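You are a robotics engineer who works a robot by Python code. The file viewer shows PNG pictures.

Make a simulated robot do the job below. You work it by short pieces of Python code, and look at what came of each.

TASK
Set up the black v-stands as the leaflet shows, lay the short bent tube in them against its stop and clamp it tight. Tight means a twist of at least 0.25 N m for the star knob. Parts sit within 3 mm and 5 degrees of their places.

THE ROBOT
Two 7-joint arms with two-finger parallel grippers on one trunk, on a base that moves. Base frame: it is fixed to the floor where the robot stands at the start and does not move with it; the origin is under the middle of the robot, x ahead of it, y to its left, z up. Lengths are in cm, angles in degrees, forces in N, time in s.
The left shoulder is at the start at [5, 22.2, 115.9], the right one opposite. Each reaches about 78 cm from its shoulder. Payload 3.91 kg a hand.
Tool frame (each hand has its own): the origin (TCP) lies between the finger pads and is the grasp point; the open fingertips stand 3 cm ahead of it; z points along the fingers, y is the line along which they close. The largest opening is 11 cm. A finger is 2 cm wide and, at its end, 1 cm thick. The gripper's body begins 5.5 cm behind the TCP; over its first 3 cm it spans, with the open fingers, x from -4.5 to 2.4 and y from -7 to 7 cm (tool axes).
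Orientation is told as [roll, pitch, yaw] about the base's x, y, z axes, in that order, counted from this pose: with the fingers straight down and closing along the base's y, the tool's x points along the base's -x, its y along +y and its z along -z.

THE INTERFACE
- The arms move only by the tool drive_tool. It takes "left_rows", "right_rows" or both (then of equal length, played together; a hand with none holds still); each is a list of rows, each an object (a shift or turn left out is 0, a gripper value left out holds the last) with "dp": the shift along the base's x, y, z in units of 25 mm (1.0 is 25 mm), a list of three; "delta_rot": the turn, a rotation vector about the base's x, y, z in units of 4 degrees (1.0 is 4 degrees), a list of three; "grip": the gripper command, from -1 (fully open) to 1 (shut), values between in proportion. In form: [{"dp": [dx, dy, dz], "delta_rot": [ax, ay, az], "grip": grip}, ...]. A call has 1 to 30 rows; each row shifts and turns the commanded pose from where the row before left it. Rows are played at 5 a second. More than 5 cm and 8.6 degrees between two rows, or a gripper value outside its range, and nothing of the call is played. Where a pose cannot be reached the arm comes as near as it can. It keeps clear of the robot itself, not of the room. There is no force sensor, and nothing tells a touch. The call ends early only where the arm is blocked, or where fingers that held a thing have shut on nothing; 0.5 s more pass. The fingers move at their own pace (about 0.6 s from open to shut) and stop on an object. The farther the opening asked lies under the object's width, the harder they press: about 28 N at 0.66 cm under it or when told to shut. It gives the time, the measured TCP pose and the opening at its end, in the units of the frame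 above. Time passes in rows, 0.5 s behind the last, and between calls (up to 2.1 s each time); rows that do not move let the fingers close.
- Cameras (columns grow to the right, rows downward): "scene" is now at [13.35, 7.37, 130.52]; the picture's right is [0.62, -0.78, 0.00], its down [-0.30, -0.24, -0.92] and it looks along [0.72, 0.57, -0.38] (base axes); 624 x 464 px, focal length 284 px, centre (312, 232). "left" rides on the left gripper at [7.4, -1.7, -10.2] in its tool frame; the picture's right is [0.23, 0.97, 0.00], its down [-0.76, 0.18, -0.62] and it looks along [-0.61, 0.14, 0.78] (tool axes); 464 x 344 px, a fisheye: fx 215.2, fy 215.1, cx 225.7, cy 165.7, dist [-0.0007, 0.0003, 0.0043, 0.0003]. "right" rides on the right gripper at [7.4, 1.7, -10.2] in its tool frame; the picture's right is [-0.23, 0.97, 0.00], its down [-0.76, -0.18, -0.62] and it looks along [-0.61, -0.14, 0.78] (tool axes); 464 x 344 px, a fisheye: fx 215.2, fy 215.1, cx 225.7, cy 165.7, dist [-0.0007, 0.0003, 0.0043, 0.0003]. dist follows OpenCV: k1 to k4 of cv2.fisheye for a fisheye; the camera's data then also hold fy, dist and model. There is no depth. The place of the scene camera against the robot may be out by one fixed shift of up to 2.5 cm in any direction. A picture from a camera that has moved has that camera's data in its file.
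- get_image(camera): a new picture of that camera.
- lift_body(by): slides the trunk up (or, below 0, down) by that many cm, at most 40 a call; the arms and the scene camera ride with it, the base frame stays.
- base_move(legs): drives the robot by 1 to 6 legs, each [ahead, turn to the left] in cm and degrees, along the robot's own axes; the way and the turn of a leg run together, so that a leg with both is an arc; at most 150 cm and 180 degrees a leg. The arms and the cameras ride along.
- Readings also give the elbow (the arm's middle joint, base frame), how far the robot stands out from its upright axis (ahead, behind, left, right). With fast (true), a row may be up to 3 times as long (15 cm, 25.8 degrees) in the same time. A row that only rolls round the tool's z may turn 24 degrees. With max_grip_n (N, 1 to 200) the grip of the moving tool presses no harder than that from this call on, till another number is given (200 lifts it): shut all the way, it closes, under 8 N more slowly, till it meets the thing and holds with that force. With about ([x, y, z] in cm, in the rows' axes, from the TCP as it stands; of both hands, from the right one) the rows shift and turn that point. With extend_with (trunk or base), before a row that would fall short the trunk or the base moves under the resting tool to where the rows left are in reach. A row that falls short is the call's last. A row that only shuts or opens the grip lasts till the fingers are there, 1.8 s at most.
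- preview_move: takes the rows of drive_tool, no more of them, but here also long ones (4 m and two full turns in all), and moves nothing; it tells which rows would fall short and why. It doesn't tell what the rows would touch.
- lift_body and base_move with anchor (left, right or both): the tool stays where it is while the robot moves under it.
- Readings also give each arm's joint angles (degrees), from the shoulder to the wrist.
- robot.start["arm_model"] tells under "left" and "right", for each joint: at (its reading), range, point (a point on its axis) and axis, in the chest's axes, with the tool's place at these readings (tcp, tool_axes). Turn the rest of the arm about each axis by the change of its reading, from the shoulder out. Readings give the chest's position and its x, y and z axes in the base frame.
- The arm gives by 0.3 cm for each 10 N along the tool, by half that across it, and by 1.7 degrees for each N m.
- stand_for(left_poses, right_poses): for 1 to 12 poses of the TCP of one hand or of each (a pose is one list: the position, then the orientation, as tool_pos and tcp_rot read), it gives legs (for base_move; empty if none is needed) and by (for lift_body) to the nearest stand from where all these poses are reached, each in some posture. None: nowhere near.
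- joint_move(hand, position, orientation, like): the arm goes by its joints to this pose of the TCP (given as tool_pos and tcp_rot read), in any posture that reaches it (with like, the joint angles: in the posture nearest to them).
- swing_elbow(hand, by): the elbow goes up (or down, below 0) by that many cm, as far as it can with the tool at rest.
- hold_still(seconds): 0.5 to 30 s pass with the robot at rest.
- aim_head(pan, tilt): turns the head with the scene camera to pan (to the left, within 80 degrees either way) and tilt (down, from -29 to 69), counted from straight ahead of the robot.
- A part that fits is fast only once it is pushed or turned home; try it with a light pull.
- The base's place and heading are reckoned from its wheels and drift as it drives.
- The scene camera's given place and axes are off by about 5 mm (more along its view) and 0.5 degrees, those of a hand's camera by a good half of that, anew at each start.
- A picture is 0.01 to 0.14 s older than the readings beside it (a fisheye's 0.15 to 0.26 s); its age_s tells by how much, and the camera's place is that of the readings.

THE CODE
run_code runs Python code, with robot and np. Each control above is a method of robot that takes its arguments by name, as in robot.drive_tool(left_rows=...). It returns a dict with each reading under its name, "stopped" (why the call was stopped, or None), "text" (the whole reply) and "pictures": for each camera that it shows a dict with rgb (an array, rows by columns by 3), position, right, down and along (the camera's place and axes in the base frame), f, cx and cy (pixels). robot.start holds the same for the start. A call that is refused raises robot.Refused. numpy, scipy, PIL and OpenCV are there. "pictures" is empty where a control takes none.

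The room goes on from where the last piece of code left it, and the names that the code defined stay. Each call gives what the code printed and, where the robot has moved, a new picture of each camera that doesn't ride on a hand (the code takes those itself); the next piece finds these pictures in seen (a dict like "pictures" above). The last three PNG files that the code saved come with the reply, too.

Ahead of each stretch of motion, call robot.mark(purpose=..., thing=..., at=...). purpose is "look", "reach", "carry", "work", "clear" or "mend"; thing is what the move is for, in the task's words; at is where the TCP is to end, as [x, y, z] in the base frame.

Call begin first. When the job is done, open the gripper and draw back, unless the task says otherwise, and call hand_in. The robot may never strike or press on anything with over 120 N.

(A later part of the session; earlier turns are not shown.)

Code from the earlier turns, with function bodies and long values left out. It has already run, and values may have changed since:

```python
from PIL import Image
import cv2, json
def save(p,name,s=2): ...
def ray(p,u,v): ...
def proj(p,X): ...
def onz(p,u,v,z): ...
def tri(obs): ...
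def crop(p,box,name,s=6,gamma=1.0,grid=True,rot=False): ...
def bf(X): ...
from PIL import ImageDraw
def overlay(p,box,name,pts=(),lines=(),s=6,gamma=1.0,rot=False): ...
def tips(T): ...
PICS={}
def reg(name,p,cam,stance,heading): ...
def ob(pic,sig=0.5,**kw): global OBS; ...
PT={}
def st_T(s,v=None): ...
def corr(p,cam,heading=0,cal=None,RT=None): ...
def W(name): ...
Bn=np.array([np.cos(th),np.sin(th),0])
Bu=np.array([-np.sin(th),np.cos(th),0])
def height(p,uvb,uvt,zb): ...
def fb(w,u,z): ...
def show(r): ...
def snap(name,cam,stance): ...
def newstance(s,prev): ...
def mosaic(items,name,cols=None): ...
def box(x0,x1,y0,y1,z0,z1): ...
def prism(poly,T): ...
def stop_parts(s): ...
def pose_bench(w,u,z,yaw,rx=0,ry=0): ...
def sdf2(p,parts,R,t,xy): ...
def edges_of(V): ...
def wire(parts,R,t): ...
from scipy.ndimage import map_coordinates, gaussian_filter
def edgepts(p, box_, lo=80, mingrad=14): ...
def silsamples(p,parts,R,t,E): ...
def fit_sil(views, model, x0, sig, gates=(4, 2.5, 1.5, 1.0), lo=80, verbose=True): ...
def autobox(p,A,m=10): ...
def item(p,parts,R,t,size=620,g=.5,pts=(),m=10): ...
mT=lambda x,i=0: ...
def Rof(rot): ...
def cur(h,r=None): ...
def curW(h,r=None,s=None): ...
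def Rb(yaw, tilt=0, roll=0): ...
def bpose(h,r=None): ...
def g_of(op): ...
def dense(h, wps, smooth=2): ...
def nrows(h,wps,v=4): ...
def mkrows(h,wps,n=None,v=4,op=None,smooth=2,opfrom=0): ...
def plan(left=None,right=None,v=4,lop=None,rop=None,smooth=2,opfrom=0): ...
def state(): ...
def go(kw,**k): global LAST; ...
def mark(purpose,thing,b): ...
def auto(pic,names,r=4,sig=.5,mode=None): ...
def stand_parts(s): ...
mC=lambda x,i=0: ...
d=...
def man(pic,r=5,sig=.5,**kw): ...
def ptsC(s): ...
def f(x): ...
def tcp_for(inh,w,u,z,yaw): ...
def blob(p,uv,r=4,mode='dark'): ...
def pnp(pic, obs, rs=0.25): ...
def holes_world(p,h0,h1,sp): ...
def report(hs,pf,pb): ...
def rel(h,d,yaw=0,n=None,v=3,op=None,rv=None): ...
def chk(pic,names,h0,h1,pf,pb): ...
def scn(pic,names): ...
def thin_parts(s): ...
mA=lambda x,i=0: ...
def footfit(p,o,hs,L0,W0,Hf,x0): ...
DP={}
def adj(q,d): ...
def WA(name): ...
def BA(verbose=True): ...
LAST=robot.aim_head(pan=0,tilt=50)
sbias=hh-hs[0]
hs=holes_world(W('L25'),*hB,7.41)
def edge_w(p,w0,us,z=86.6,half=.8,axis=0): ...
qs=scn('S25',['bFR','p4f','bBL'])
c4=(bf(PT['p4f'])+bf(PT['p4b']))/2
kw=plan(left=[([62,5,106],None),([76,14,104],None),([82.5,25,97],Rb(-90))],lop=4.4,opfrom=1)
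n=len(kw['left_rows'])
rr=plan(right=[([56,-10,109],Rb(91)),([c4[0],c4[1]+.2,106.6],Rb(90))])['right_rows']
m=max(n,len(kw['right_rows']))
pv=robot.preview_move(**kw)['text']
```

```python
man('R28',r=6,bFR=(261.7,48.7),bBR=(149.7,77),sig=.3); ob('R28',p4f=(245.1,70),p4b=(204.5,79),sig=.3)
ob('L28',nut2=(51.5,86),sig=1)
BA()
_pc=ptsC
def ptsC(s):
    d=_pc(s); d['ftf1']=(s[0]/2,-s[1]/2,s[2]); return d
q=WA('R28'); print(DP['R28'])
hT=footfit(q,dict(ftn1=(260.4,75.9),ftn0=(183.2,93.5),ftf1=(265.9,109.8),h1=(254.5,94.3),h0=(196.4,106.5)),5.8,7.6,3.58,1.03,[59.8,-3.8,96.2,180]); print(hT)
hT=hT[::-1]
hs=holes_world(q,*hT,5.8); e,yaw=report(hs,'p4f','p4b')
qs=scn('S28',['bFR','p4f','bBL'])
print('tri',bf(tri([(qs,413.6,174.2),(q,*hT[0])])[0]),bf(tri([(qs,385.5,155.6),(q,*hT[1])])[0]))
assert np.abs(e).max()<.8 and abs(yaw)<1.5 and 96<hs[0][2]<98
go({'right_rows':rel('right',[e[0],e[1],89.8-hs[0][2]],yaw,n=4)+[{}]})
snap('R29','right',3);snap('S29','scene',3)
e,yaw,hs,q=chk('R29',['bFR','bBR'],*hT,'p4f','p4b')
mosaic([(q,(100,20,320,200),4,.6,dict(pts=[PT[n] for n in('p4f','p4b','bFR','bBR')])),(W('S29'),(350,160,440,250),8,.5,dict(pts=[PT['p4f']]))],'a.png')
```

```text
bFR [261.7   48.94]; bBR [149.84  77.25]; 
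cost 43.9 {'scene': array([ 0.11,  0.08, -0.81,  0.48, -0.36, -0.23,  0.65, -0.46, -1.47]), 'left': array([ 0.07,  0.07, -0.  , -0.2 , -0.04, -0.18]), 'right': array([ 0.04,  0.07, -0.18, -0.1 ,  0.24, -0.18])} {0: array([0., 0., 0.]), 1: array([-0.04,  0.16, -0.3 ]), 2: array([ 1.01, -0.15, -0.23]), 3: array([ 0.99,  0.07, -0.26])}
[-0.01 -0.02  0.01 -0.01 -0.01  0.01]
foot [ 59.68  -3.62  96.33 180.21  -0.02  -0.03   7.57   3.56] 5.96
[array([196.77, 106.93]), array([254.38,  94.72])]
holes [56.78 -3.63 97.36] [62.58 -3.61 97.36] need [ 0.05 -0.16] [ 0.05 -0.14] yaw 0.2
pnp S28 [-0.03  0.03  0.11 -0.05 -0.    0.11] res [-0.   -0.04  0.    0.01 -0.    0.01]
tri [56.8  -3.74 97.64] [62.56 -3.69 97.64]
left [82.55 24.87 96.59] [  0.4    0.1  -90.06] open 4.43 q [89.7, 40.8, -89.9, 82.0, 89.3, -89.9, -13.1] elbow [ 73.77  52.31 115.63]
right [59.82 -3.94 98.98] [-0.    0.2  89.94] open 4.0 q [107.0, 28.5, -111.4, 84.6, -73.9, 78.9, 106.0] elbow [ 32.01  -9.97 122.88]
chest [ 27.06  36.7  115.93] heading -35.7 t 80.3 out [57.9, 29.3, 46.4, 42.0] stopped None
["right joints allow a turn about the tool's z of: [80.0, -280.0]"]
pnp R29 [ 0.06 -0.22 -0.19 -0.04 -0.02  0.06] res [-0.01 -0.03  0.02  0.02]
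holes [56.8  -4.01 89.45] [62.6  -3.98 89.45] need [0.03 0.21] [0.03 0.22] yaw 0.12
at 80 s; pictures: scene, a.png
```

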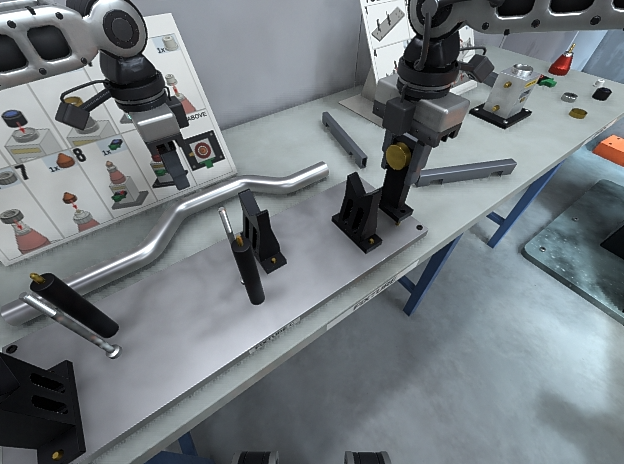

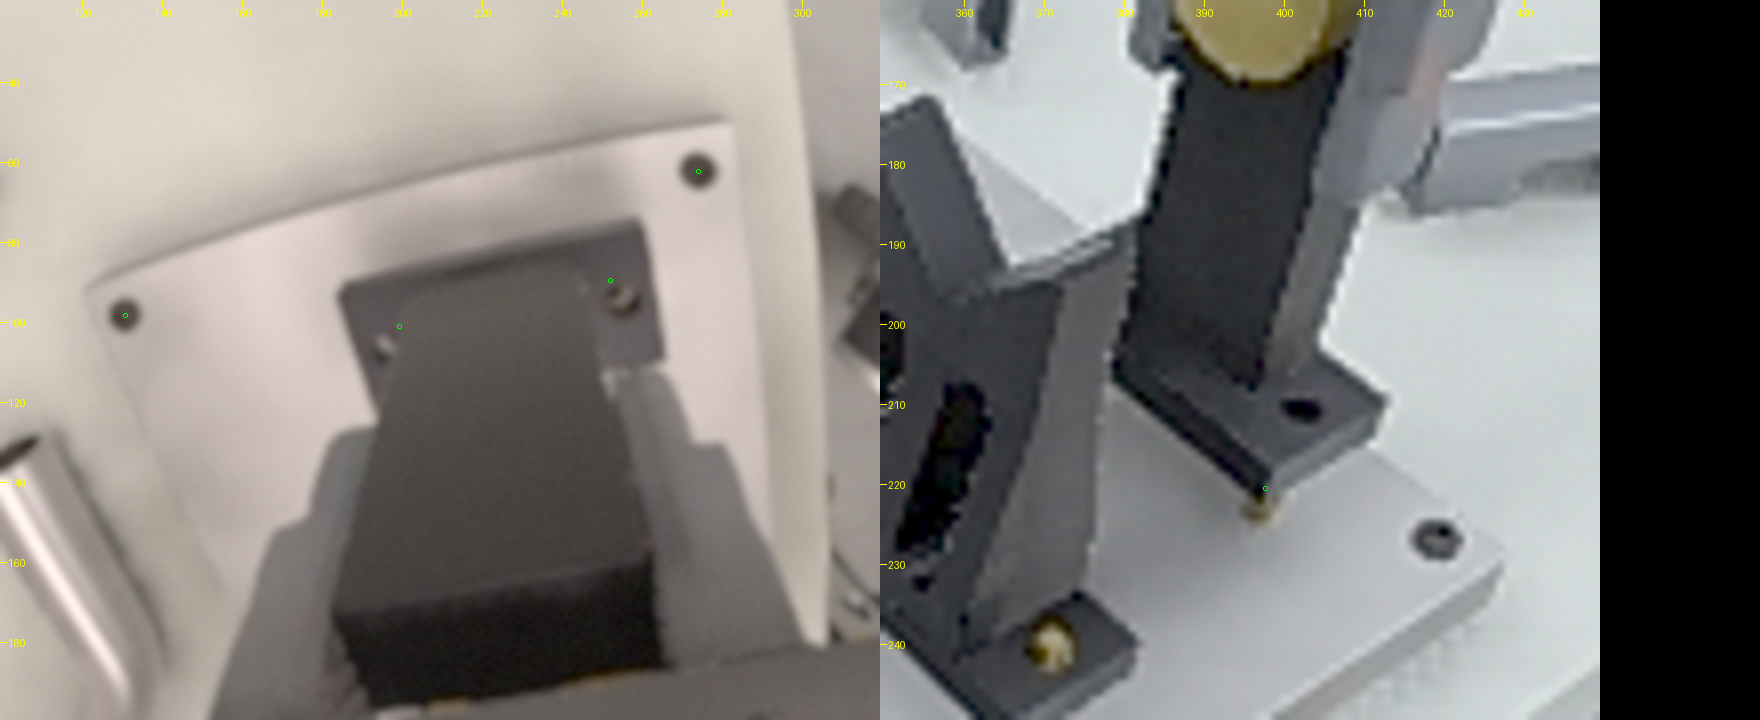

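```python
qs=scn('S29',['bFR','bBL']); print(bf(tri([(qs,402.2,210.7),(q,*hT[0])])[0]))
go({'right_rows':rel('right',[.03,.24,0],.1)+[{}]+rel('right',[0,0,-1.6],n=3)+[{}]})
snap('R30','right',3);snap('S30','scene',3)
e,yaw,hs,q=chk('R30',['bFR','bBR'],*hT,'p4f','p4b')
mosaic([(q,(100,20,320,200),4,.6),(W('S30'),(350,160,440,250),8,.5)],'a.png')
def rect(p,z,w0,w1,u0,u1,s=16,g=.8,lines=(),pts=(),name=None,step=5):
    ws=np.arange(w1,w0,-1/s); us=np.arange(u1,u0,-1/s); Wg,Ug=np.meshgrid(ws,us,indexing='ij')
    X=Wg.reshape(-1,1)*Bn+Ug.reshape(-1,1)*Bu+[0,0,z]; q=proj(p,X).astype(np.float32).reshape(len(ws),len(us),2)
    a=cv2.remap(p['rgb'],q[...,0],q[...,1],cv2.INTER_CUBIC); im=Image.fromarray(((a/255.)**g*255).astype(np.uint8)); d=ImageDraw.Draw(im)
    f=lambda w,u:((u1-u)*s,(w1-w)*s)
    for w in range(int(np.ceil(w0)),int(w1)+1):
        y=f(w,0)[1]; d.line([0,y,4 if w%step else 9,y],fill=(255,255,0))
        if w%step==0: d.text((11,y-5),str(w),fill=(255,0,0))
    for u in range(int(np.ceil(u0)),int(u1)+1):
        x=f(0,u)[0]; d.line([x,0,x,4 if u%step else 9],fill=(255,255,0))
        if u%step==0: d.text((x-5,10),str(u),fill=(255,0,0))
    for L in lines: d.line([f(*a[:2]) for a in L],fill=(255,0,255))
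    for a in pts: x,y=f(*a[:2]); d.ellipse([x-2,y-2,x+2,y+2],outline=(0,255,0))
    if name: im.save(name)
    return im
def stack(ims,name,hor=False):
    A=[np.array(i) for i in ims]; Image.fromarray(np.hstack(A) if hor else np.vstack(A)).save(name)
stack([rect(WA(n),85.95,72,88,-8,58,s=20) for n in('S22','L28','L1','L9')],'b.png')
```

```text
pnp S29 [-0.03  0.03  0.1  -0.06 -0.    0.12] res [-0.   -0.02  0.    0.02]
[56.83 -4.09 89.69]
left [82.54 24.86 96.6 ] [  0.4    0.1  -90.06] open 4.43 q [89.7, 40.8, -89.9, 82.0, 89.3, -89.9, -13.1] elbow [ 73.77  52.31 115.63]
right [59.92 -3.66 97.46] [ 0.1   0.4  90.34] open 4.0 q [105.5, 28.0, -112.0, 84.8, -75.2, 77.4, 106.5] elbow [ 32.17  -9.64 122.17]
chest [ 27.04  36.7  115.93] heading -35.7 t 81.6 out [57.9, 29.3, 46.4, 41.8] stopped None
["right joints allow a turn about the tool's z of: [80.0, -280.0]"]
pnp R30 [ 0.11 -0.1  -0.13 -0.01 -0.04  0.11] res [-0.01 -0.04  0.02  0.04]
holes [56.89 -3.76 87.98] [62.7  -3.7  87.98] need [-0.06 -0.04] [-0.06 -0.06] yaw -0.2
at 82 s; pictures: scene, a.png, b.png
```

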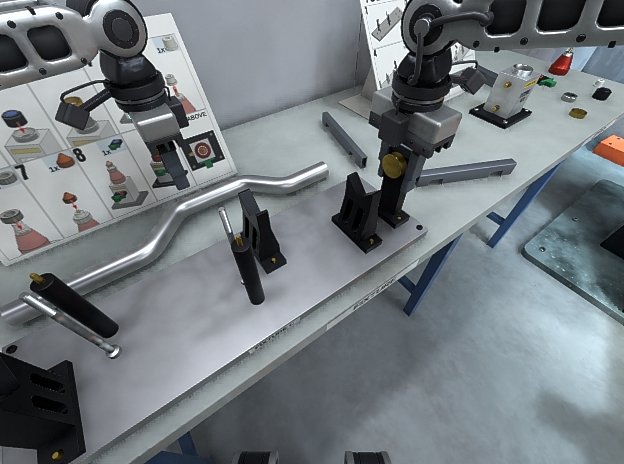

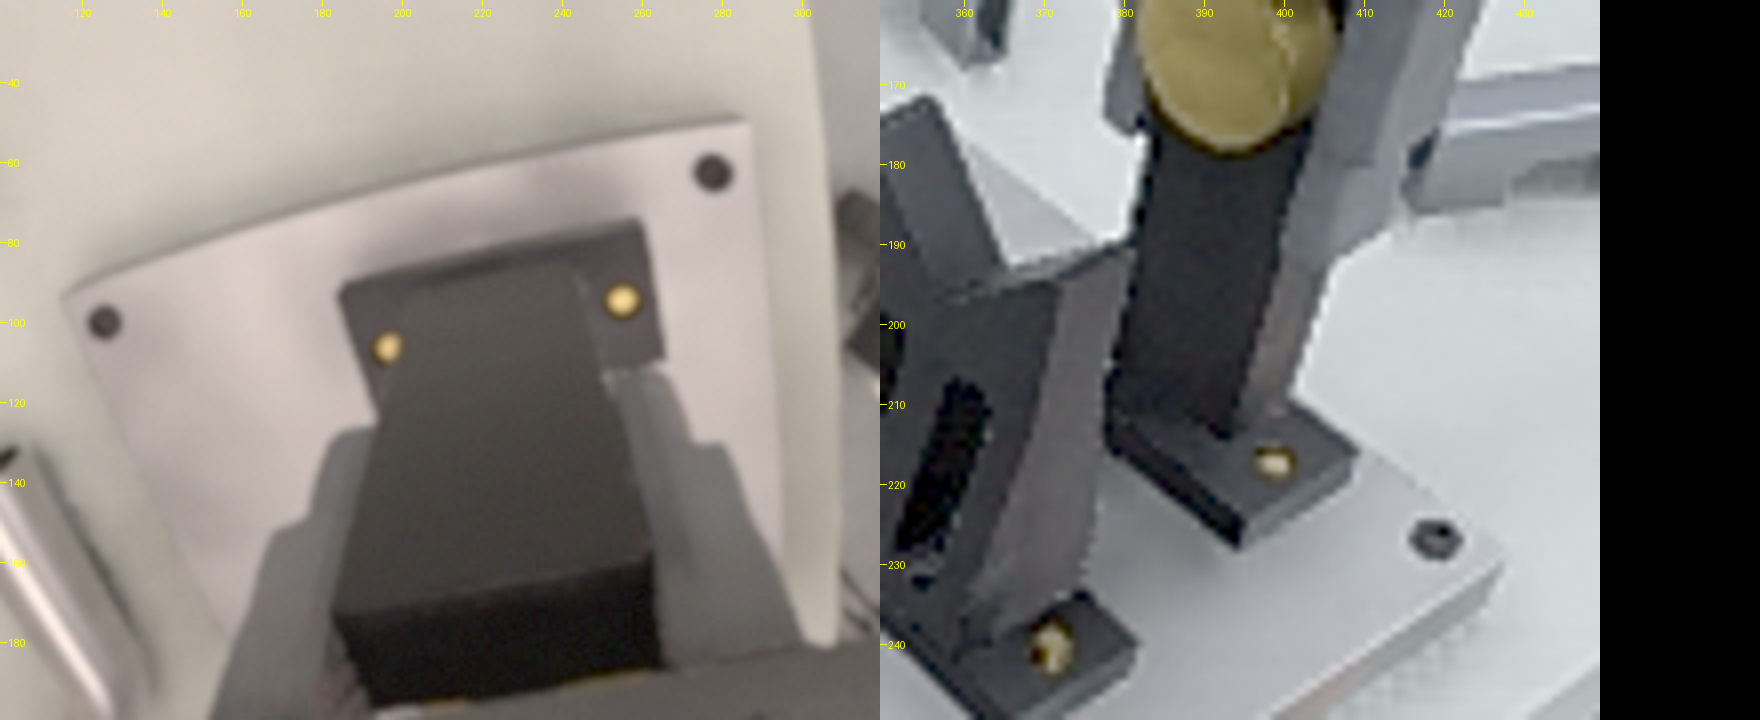

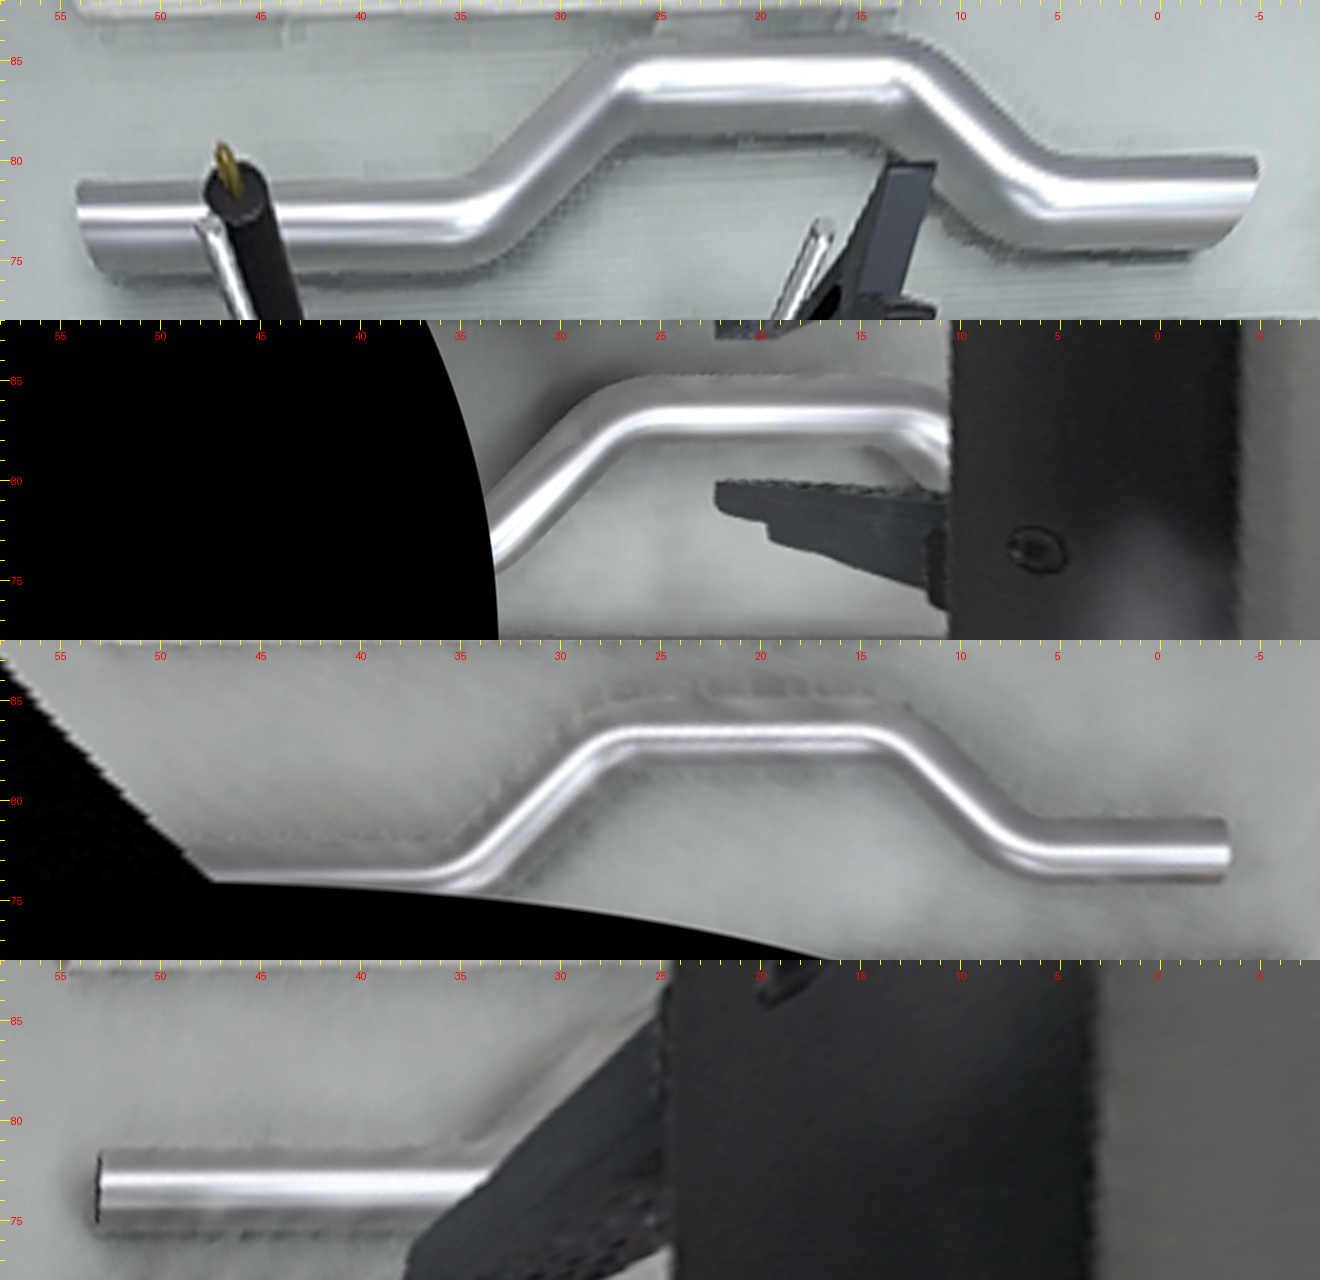

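```python
mark('work','stop',[59.85,-3.7,97.1])
go({'right_rows':rel('right',[-.04,-.04,-.85],-.1,n=2)+[{}]})
snap('R31','right',3); chk('R31',['bFR','bBR'],*hT,'p4f','p4b')
mark('clear','stop',[58,5.4,114])
go({'right_rows':rel('right',[0,0,.4])+[{'grip':g_of(7)}]+rel('right',[0,0,7],n=2)})
mark('reach','short bent tube',[83.5,25,88.3])
kw=plan(left=[([83.45,25,93],Rb(-90)),([83.45,25,88.6],None)],right=[([59.5,-2.5,108],None),([58,5.4,114],Rb(90))],lop=5,v=3,smooth=1.5)
for h in kw: kw[h].append({})
pv=robot.preview_move(**kw)['text']; print(pv); assert pv.startswith('every')
go(kw)
snap('L32','left',3);snap('S32','scene',3);snap('R32','right',3)
save(PICS['L32']['p'],'a.png',2.2); overlay(W('R32'),(130,0,310,140),'b.png',pts=[PT[n] for n in('p4f','p4b','bFR','bBR')],s=6,gamma=.6)
```

```text
left [82.55 24.88 96.61] [  0.4    0.1  -90.06] open 4.43 q [89.7, 40.8, -89.9, 82.0, 89.3, -89.8, -13.1] elbow [ 73.77  52.31 115.63]
right [60.   -3.7  96.87] [-0.    0.1  90.44] open 4.0 q [104.8, 28.2, -112.1, 84.8, -75.4, 76.8, 106.3] elbow [ 32.35  -9.5  122.23]
chest [ 27.03  36.72 115.94] heading -35.7 t 82.3 out [57.9, 29.3, 46.4, 41.9] stopped None
["right joints allow a turn about the tool's z of: [80.0, -280.0]"]
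pnp R31 [ 0.04 -0.21 -0.12 -0.03 -0.05  0.19] res [-0.01 -0.07  0.03  0.07]
holes [56.9  -3.76 87.44] [62.71 -3.7  87.44] need [-0.08 -0.03] [-0.07 -0.05] yaw -0.19
left [82.52 24.92 96.62] [  0.4    0.1  -90.06] open 4.43 q [89.7, 40.8, -89.9, 82.0, 89.3, -89.8, -13.1] elbow [ 73.77  52.31 115.63]
right [ 59.52  -3.67 104.21] [ 0.    0.2  90.44] open 6.99 q [112.2, 28.5, -109.6, 83.9, -69.9, 84.1, 104.9] elbow [ 31.29  -9.04 125.61]
chest [ 27.01  36.65 115.83] heading -35.7 t 84.5 out [57.8, 29.3, 46.4, 41.9] stopped None
["right joints allow a turn about the tool's z of: [70.0, -280.0]"]
every row is in reach
left [83.64 25.12 88.81] [ -0.3   -0.1  -90.06] open 5.02 q [82.1, 39.5, -92.9, 77.0, 86.1, -80.9, -16.3] elbow [ 73.58  52.04 112.38]
right [ 58.49   5.31 113.68] [-0.5  -0.1  89.84] open 6.99 q [122.2, 22.8, -102.2, 88.2, -60.7, 91.8, 117.1] elbow [ 32.05  -6.24 130.86]
chest [ 27.01  36.65 115.87] heading -35.7 t 86.7 out [58.5, 29.3, 45.9, 38.5] stopped None
["left joints allow a turn about the tool's z of: [150.0, -190.0]", "right joints allow a turn about the tool's z of: [80.0, -290.0]"]
at 87 s; pictures: scene, a.png, b.png
```

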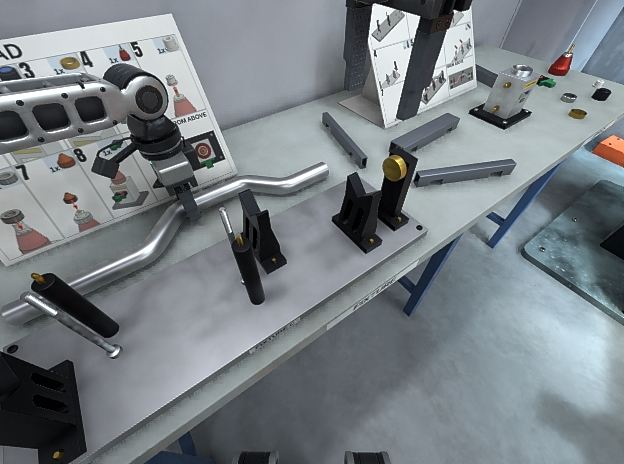

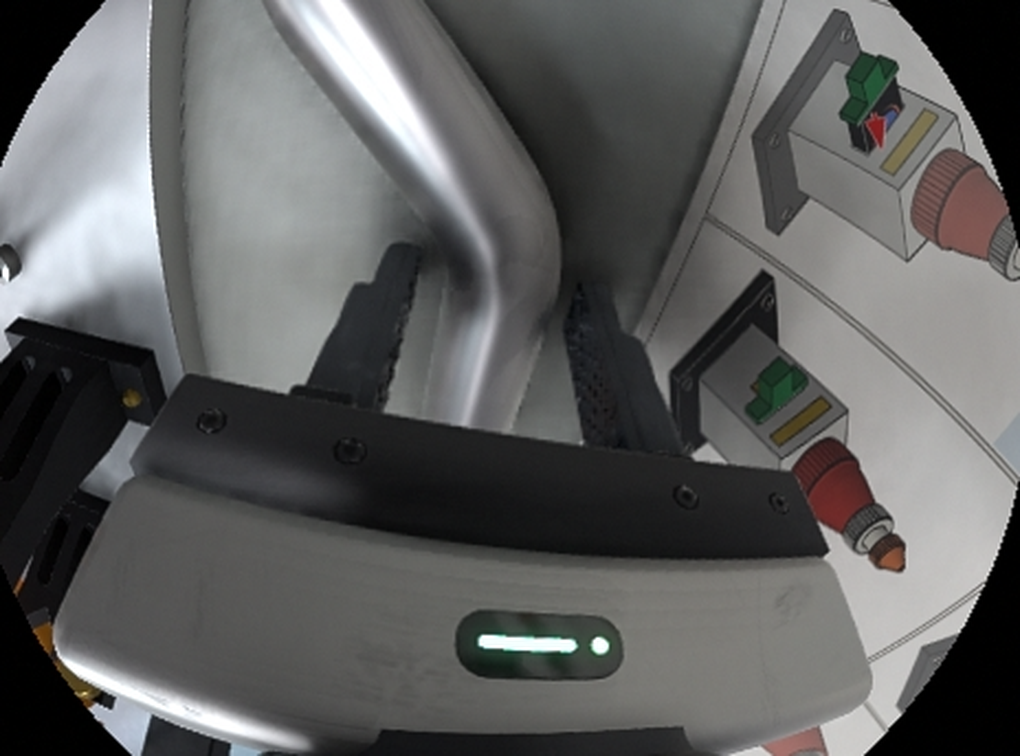

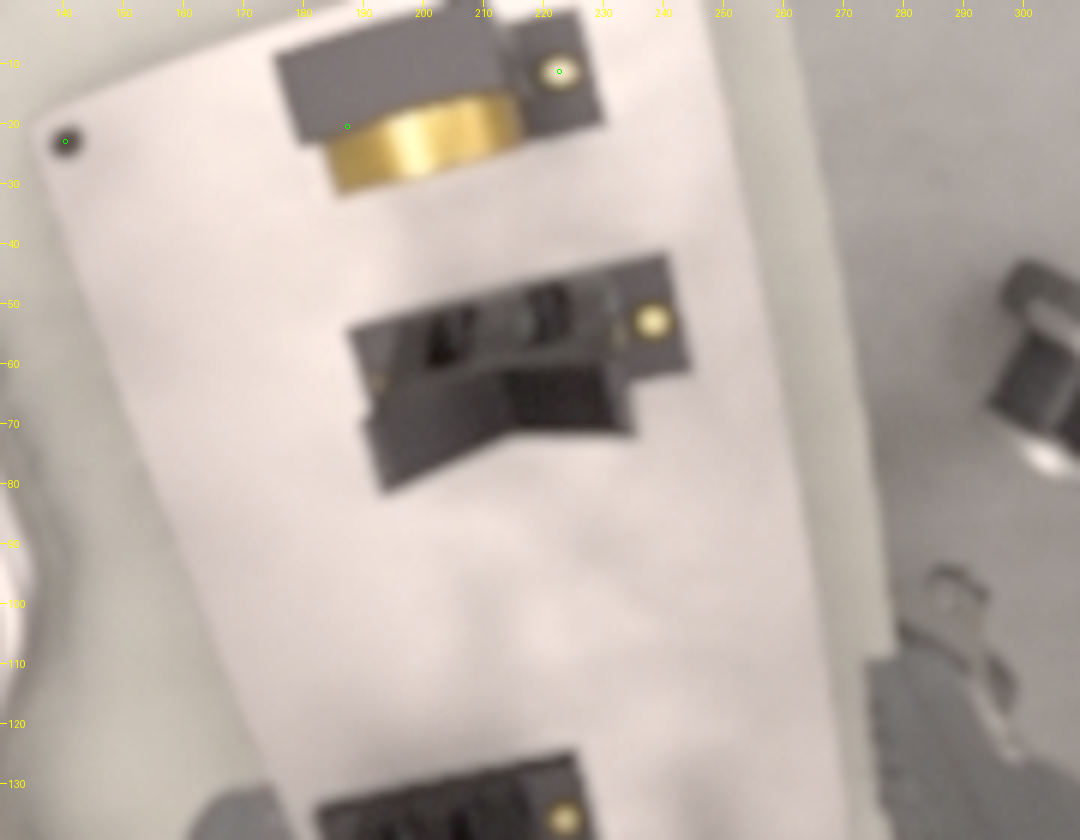

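```python
print('pad face',bf(onz(W('R32'),201,28,97.2)),bf(onz(W('R32'),185.5,32.3,97.2)),bf(onz(W('R32'),216.5,23.3,97.2)))
go({'left_rows':rel('left',[-.05,-.1,-.6])+[{'grip':1}]})
snap('L33','left',3);snap('S33','scene',3); gtube=bpose('left')
assert 2.6<LAST['left_opening']<3.5
mark('carry','short bent tube',[65.73,26.2,99])
kw=plan(left=[(gtube[0]+[0,0,3],None),([82.5,26,98],None)],v=2); kw['left_rows'].append({}); go(kw)
snap('L34','left',3);snap('S34','scene',3);snap('R34','right',3)
TUBE=np.array([[76.45,53.2],[76.45,34.6],[83.5,27.6],[83.5,13],[77.55,7.05],[77.55,-3.25]])
def tubeline(d): return [fb(w+d[0],u+d[1],86.35+d[2]) for w,u in TUBE]
d=bpose('left')[0]-gtube[0]
overlay(W('S34'),(0,60,460,360),'a.png',lines=[tubeline(d)],s=3)
mosaic([(W('L33'),(100,0,330,220),3,.7,dict(lines=[tubeline([0,0,0])[1:]])),(W('L34'),(100,0,330,220),3,.7,dict(lines=[tubeline(d)[1:]]))],'b.png')
overlay(W('R34'),(0,0,330,220),'c.png',lines=[tubeline(d)],s=3)
```

```text
pad face [59.68 -1.99 97.2 ] [61.6  -1.99 97.2 ] [57.79 -2.1  97.2 ]
left [83.42 25.01 88.31] [ -0.3   -0.1  -89.66] open 3.5 q [81.6, 38.9, -92.9, 76.4, 85.8, -80.5, -16.0] elbow [ 73.59  51.58 112.06]
right [ 58.47   5.3  113.69] [-0.5  -0.1  89.84] open 6.99 q [122.2, 22.9, -102.3, 88.2, -60.7, 91.8, 117.1] elbow [ 32.05  -6.24 130.86]
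chest [ 26.99  36.67 115.87] heading -35.7 t 87.8 out [58.6, 29.3, 45.7, 38.6] stopped None
["left joints allow a turn about the tool's z of: [150.0, -190.0]"]
Traceback (most recent call last):
  File "code46", line 5, in <module>
    assert 2.6<LAST['left_opening']<3.5
           ^^^^^^^^^^^^^^^^^^^^^^^^^^^^
AssertionError
at 88 s; pictures: scene
```

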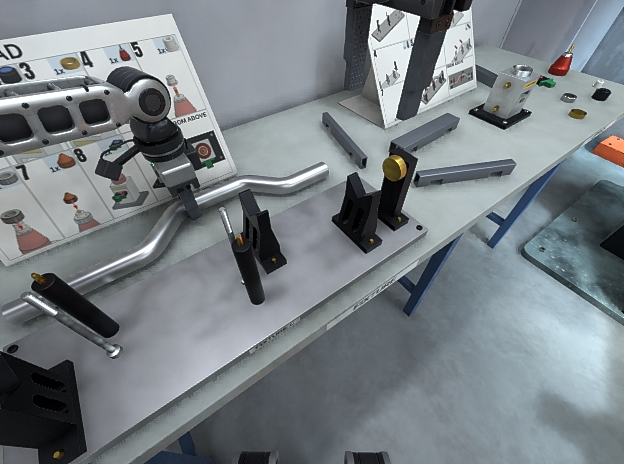

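```python
snap('R33','right',3)
mosaic([(W('L32'),(150,50,310,210),4,.6),(W('L33'),(150,50,310,210),4,.6)],'a.png')
stack([rect(WA(n),86.4,72,88,-8,58,s=20) for n in('S32','S33','R32','R33')],'b.png')
stack([rect(WA(n),86.4,78,88,18,32,s=45,g=.6,step=1) for n in('L32','L33')],'c.png',hor=True)
```

```text
at 88 s; pictures: a.png, b.png, c.png
```

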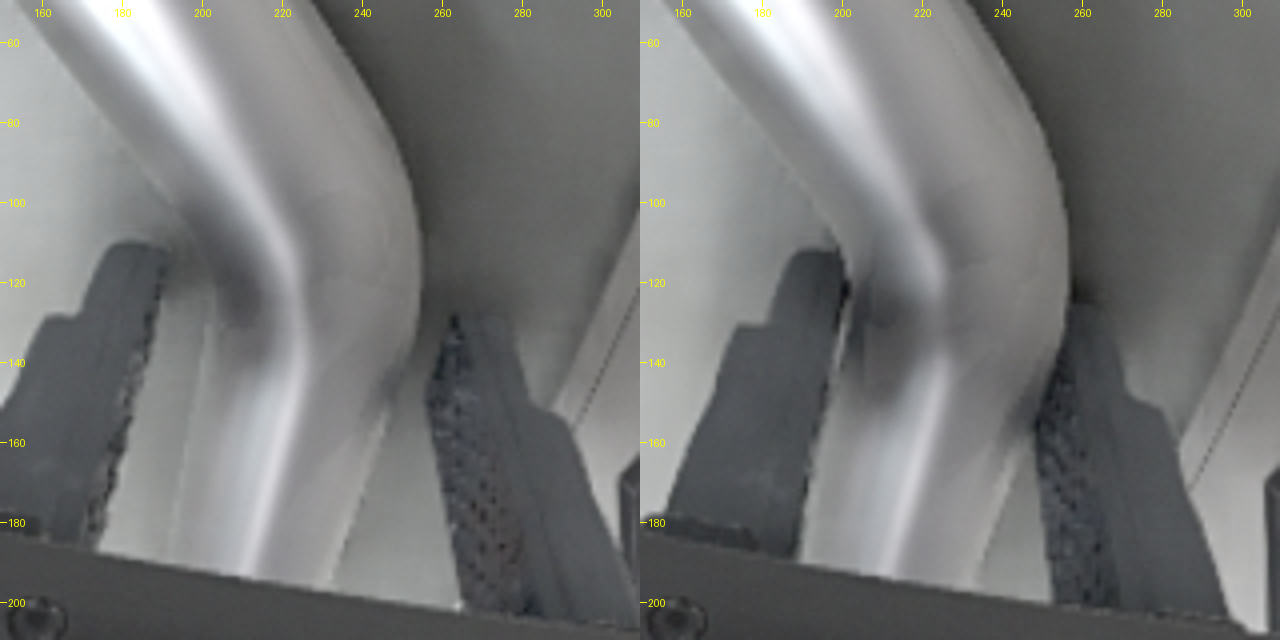

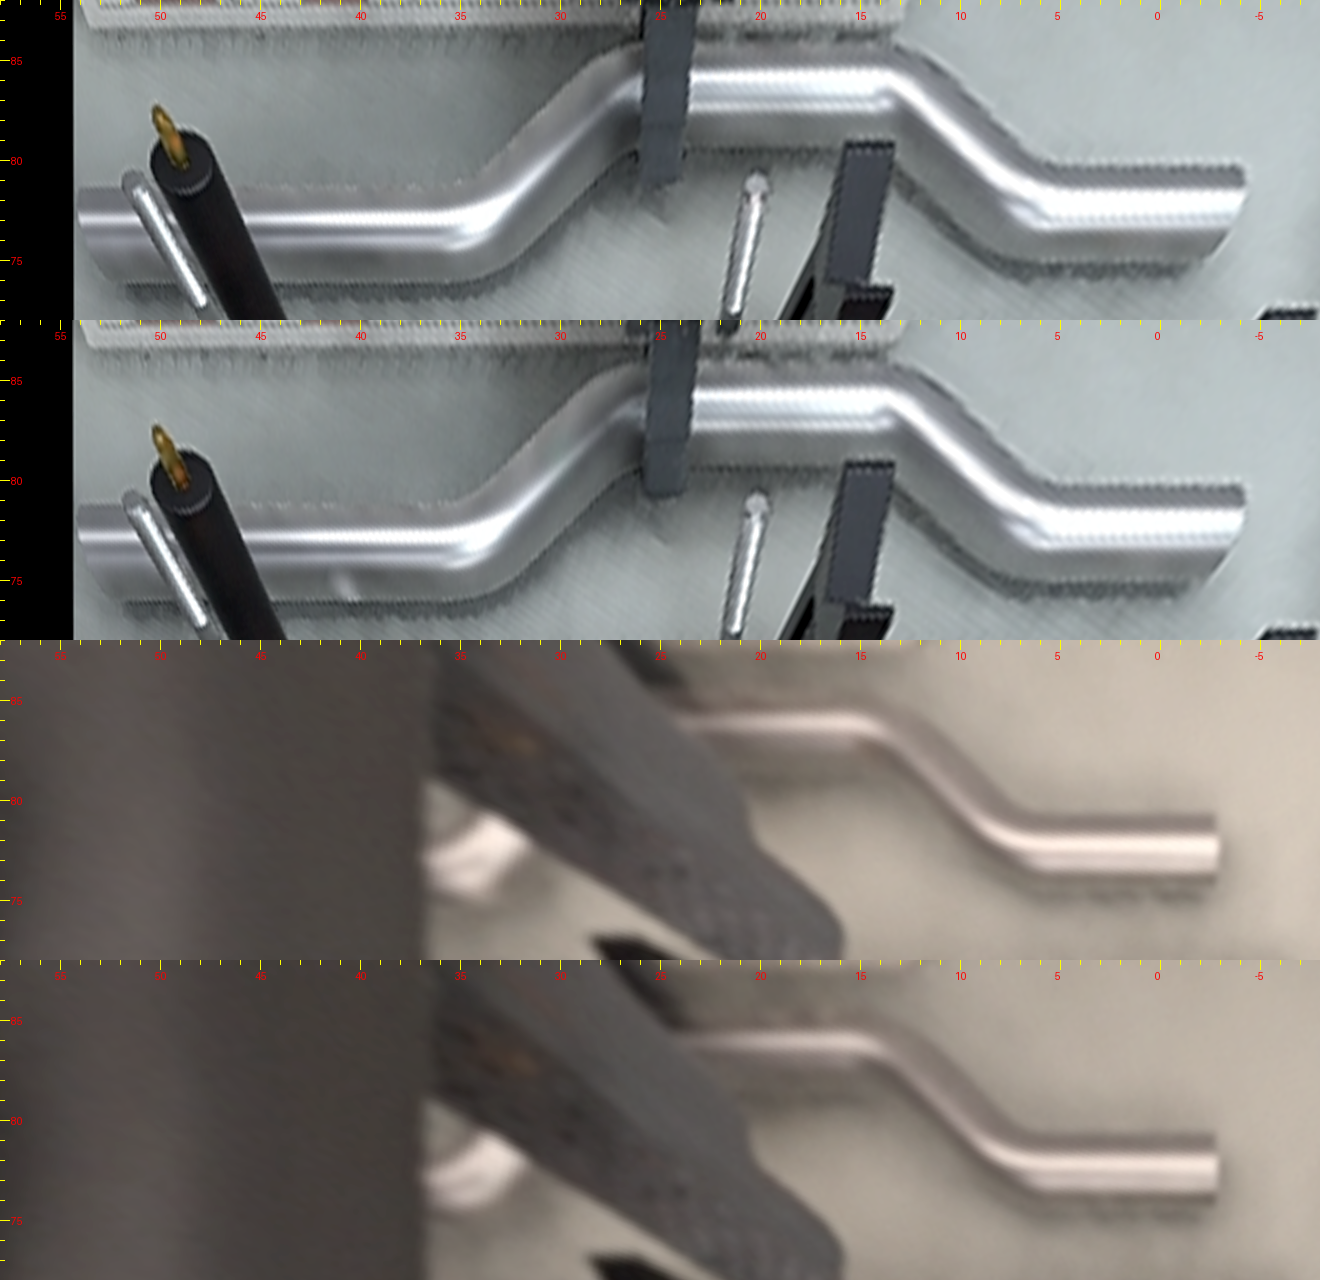

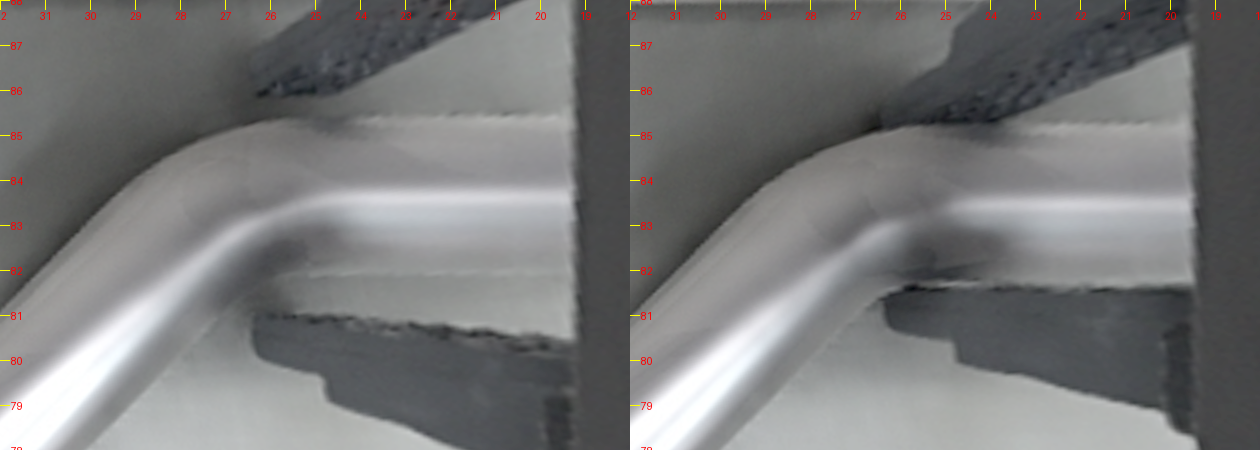

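```python
mark('carry','short bent tube',[65.73,26.2,99])
kw=plan(left=[(gtube[0]+[0,0,3],None),([82.5,26,98],None)],v=2); kw['left_rows'].append({}); go(kw)
snap('L34','left',3);snap('S34','scene',3);snap('R34','right',3)
TUBE=np.array([[76.45,53.2],[76.45,34.6],[83.5,27.6],[83.5,13],[77.55,7.05],[77.55,-3.1]])
def tubeline(d): return [fb(w+d[0],u+d[1],86.4+d[2]) for w,u in TUBE]
d=bpose('left')[0]-gtube[0]
overlay(W('S34'),(0,60,460,360),'a.png',lines=[tubeline(d)],s=3)
mosaic([(W('L33'),(100,0,330,220),3,.7,dict(lines=[tubeline([0,0,0])[1:]])),(W('L34'),(100,0,330,220),3,.7,dict(lines=[tubeline(d)[1:]]))],'b.png')
overlay(W('R34'),(0,0,330,220),'c.png',lines=[tubeline(d)],s=3)
```

```text
left [82.52 25.93 98.02] [  0.    -0.1  -89.76] open 3.44 q [91.4, 42.8, -90.0, 83.5, 90.9, -90.9, -13.3] elbow [ 73.88  53.4  116.32]
right [ 58.54   5.29 113.67] [-0.5  -0.1  89.84] open 6.99 q [122.2, 22.8, -102.2, 88.2, -60.7, 91.8, 117.1] elbow [ 32.05  -6.24 130.86]
chest [ 27.06  36.65 115.86] heading -35.7 t 89.4 out [57.3, 29.3, 47.2, 38.5] stopped None
["left joints allow a turn about the tool's z of: [150.0, -180.0]"]
at 89 s; pictures: scene, a.png, b.png, c.png
```

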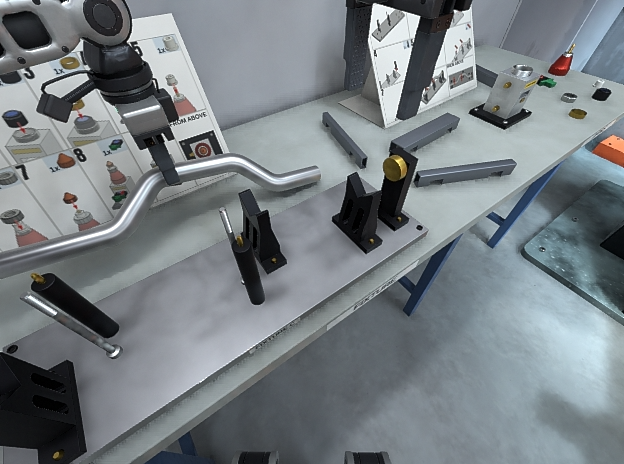

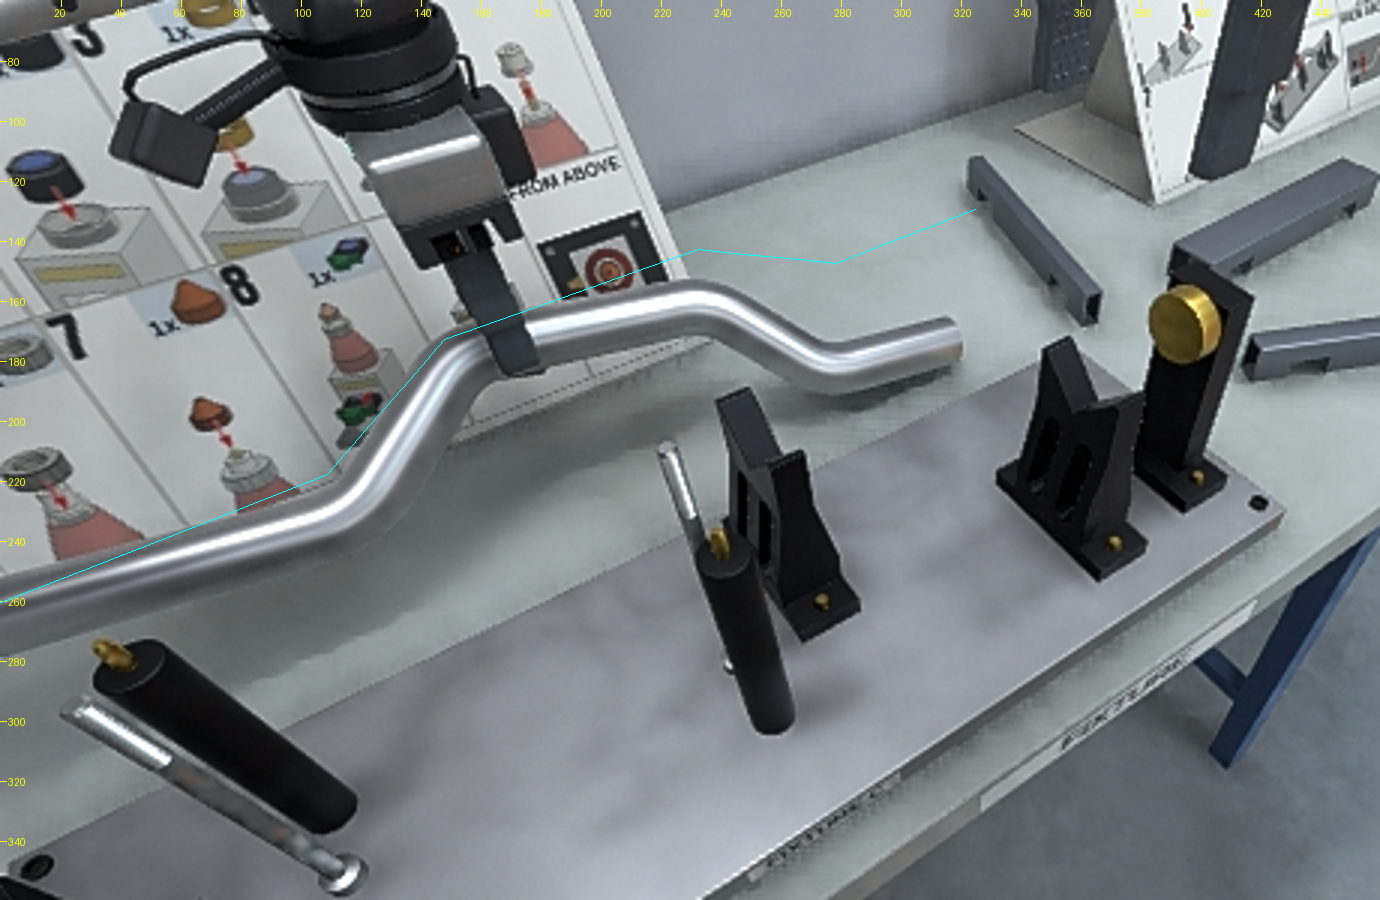

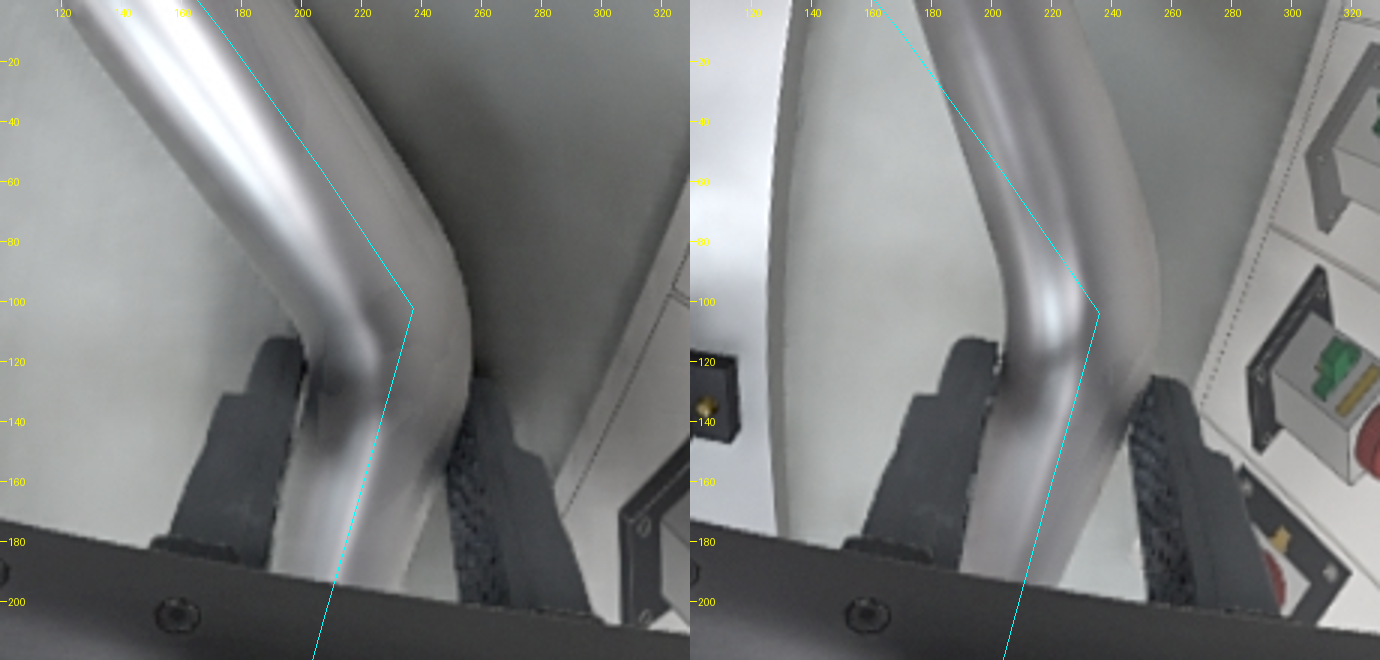

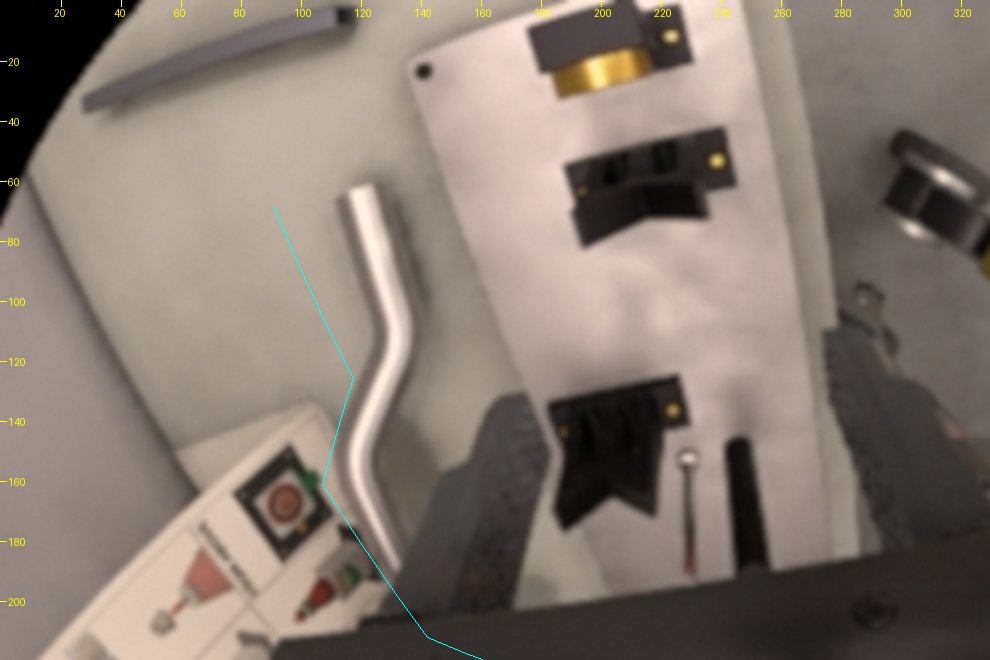

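```python
mark('mend','short bent tube',[83.4,25,88.5])
kw=plan(left=[(gtube[0]+[0,0,3],None),(gtube[0]+[0,0,.4],None)],v=1.2,smooth=1); kw['left_rows'].append({}); go(kw)
snap('L35','left',3);snap('S35','scene',3);snap('R35','right',3)
stack([rect(WA(n),86.4,70,90,-8,58,s=20) for n in('S33','S35','R35')],'a.png')
mosaic([(W('L33'),(100,0,330,220),3,.7),(W('L35'),(100,0,330,220),3,.7)],'b.png')
```

```text
left [83.29 24.96 89.13] [ -0.6   -0.3  -89.76] open 3.45 q [81.6, 39.3, -91.5, 77.0, 85.8, -81.8, -16.1] elbow [ 73.82  51.68 112.13]
right [ 58.49   5.3  113.69] [-0.5  -0.1  89.84] open 6.99 q [122.2, 22.9, -102.3, 88.2, -60.7, 91.8, 117.1] elbow [ 32.05  -6.24 130.86]
chest [ 27.02  36.66 115.87] heading -35.7 t 91.7 out [58.6, 29.3, 45.8, 38.5] stopped None
["left joints allow a turn about the tool's z of: [150.0, -190.0]"]
at 92 s; pictures: scene, a.png, b.png
```

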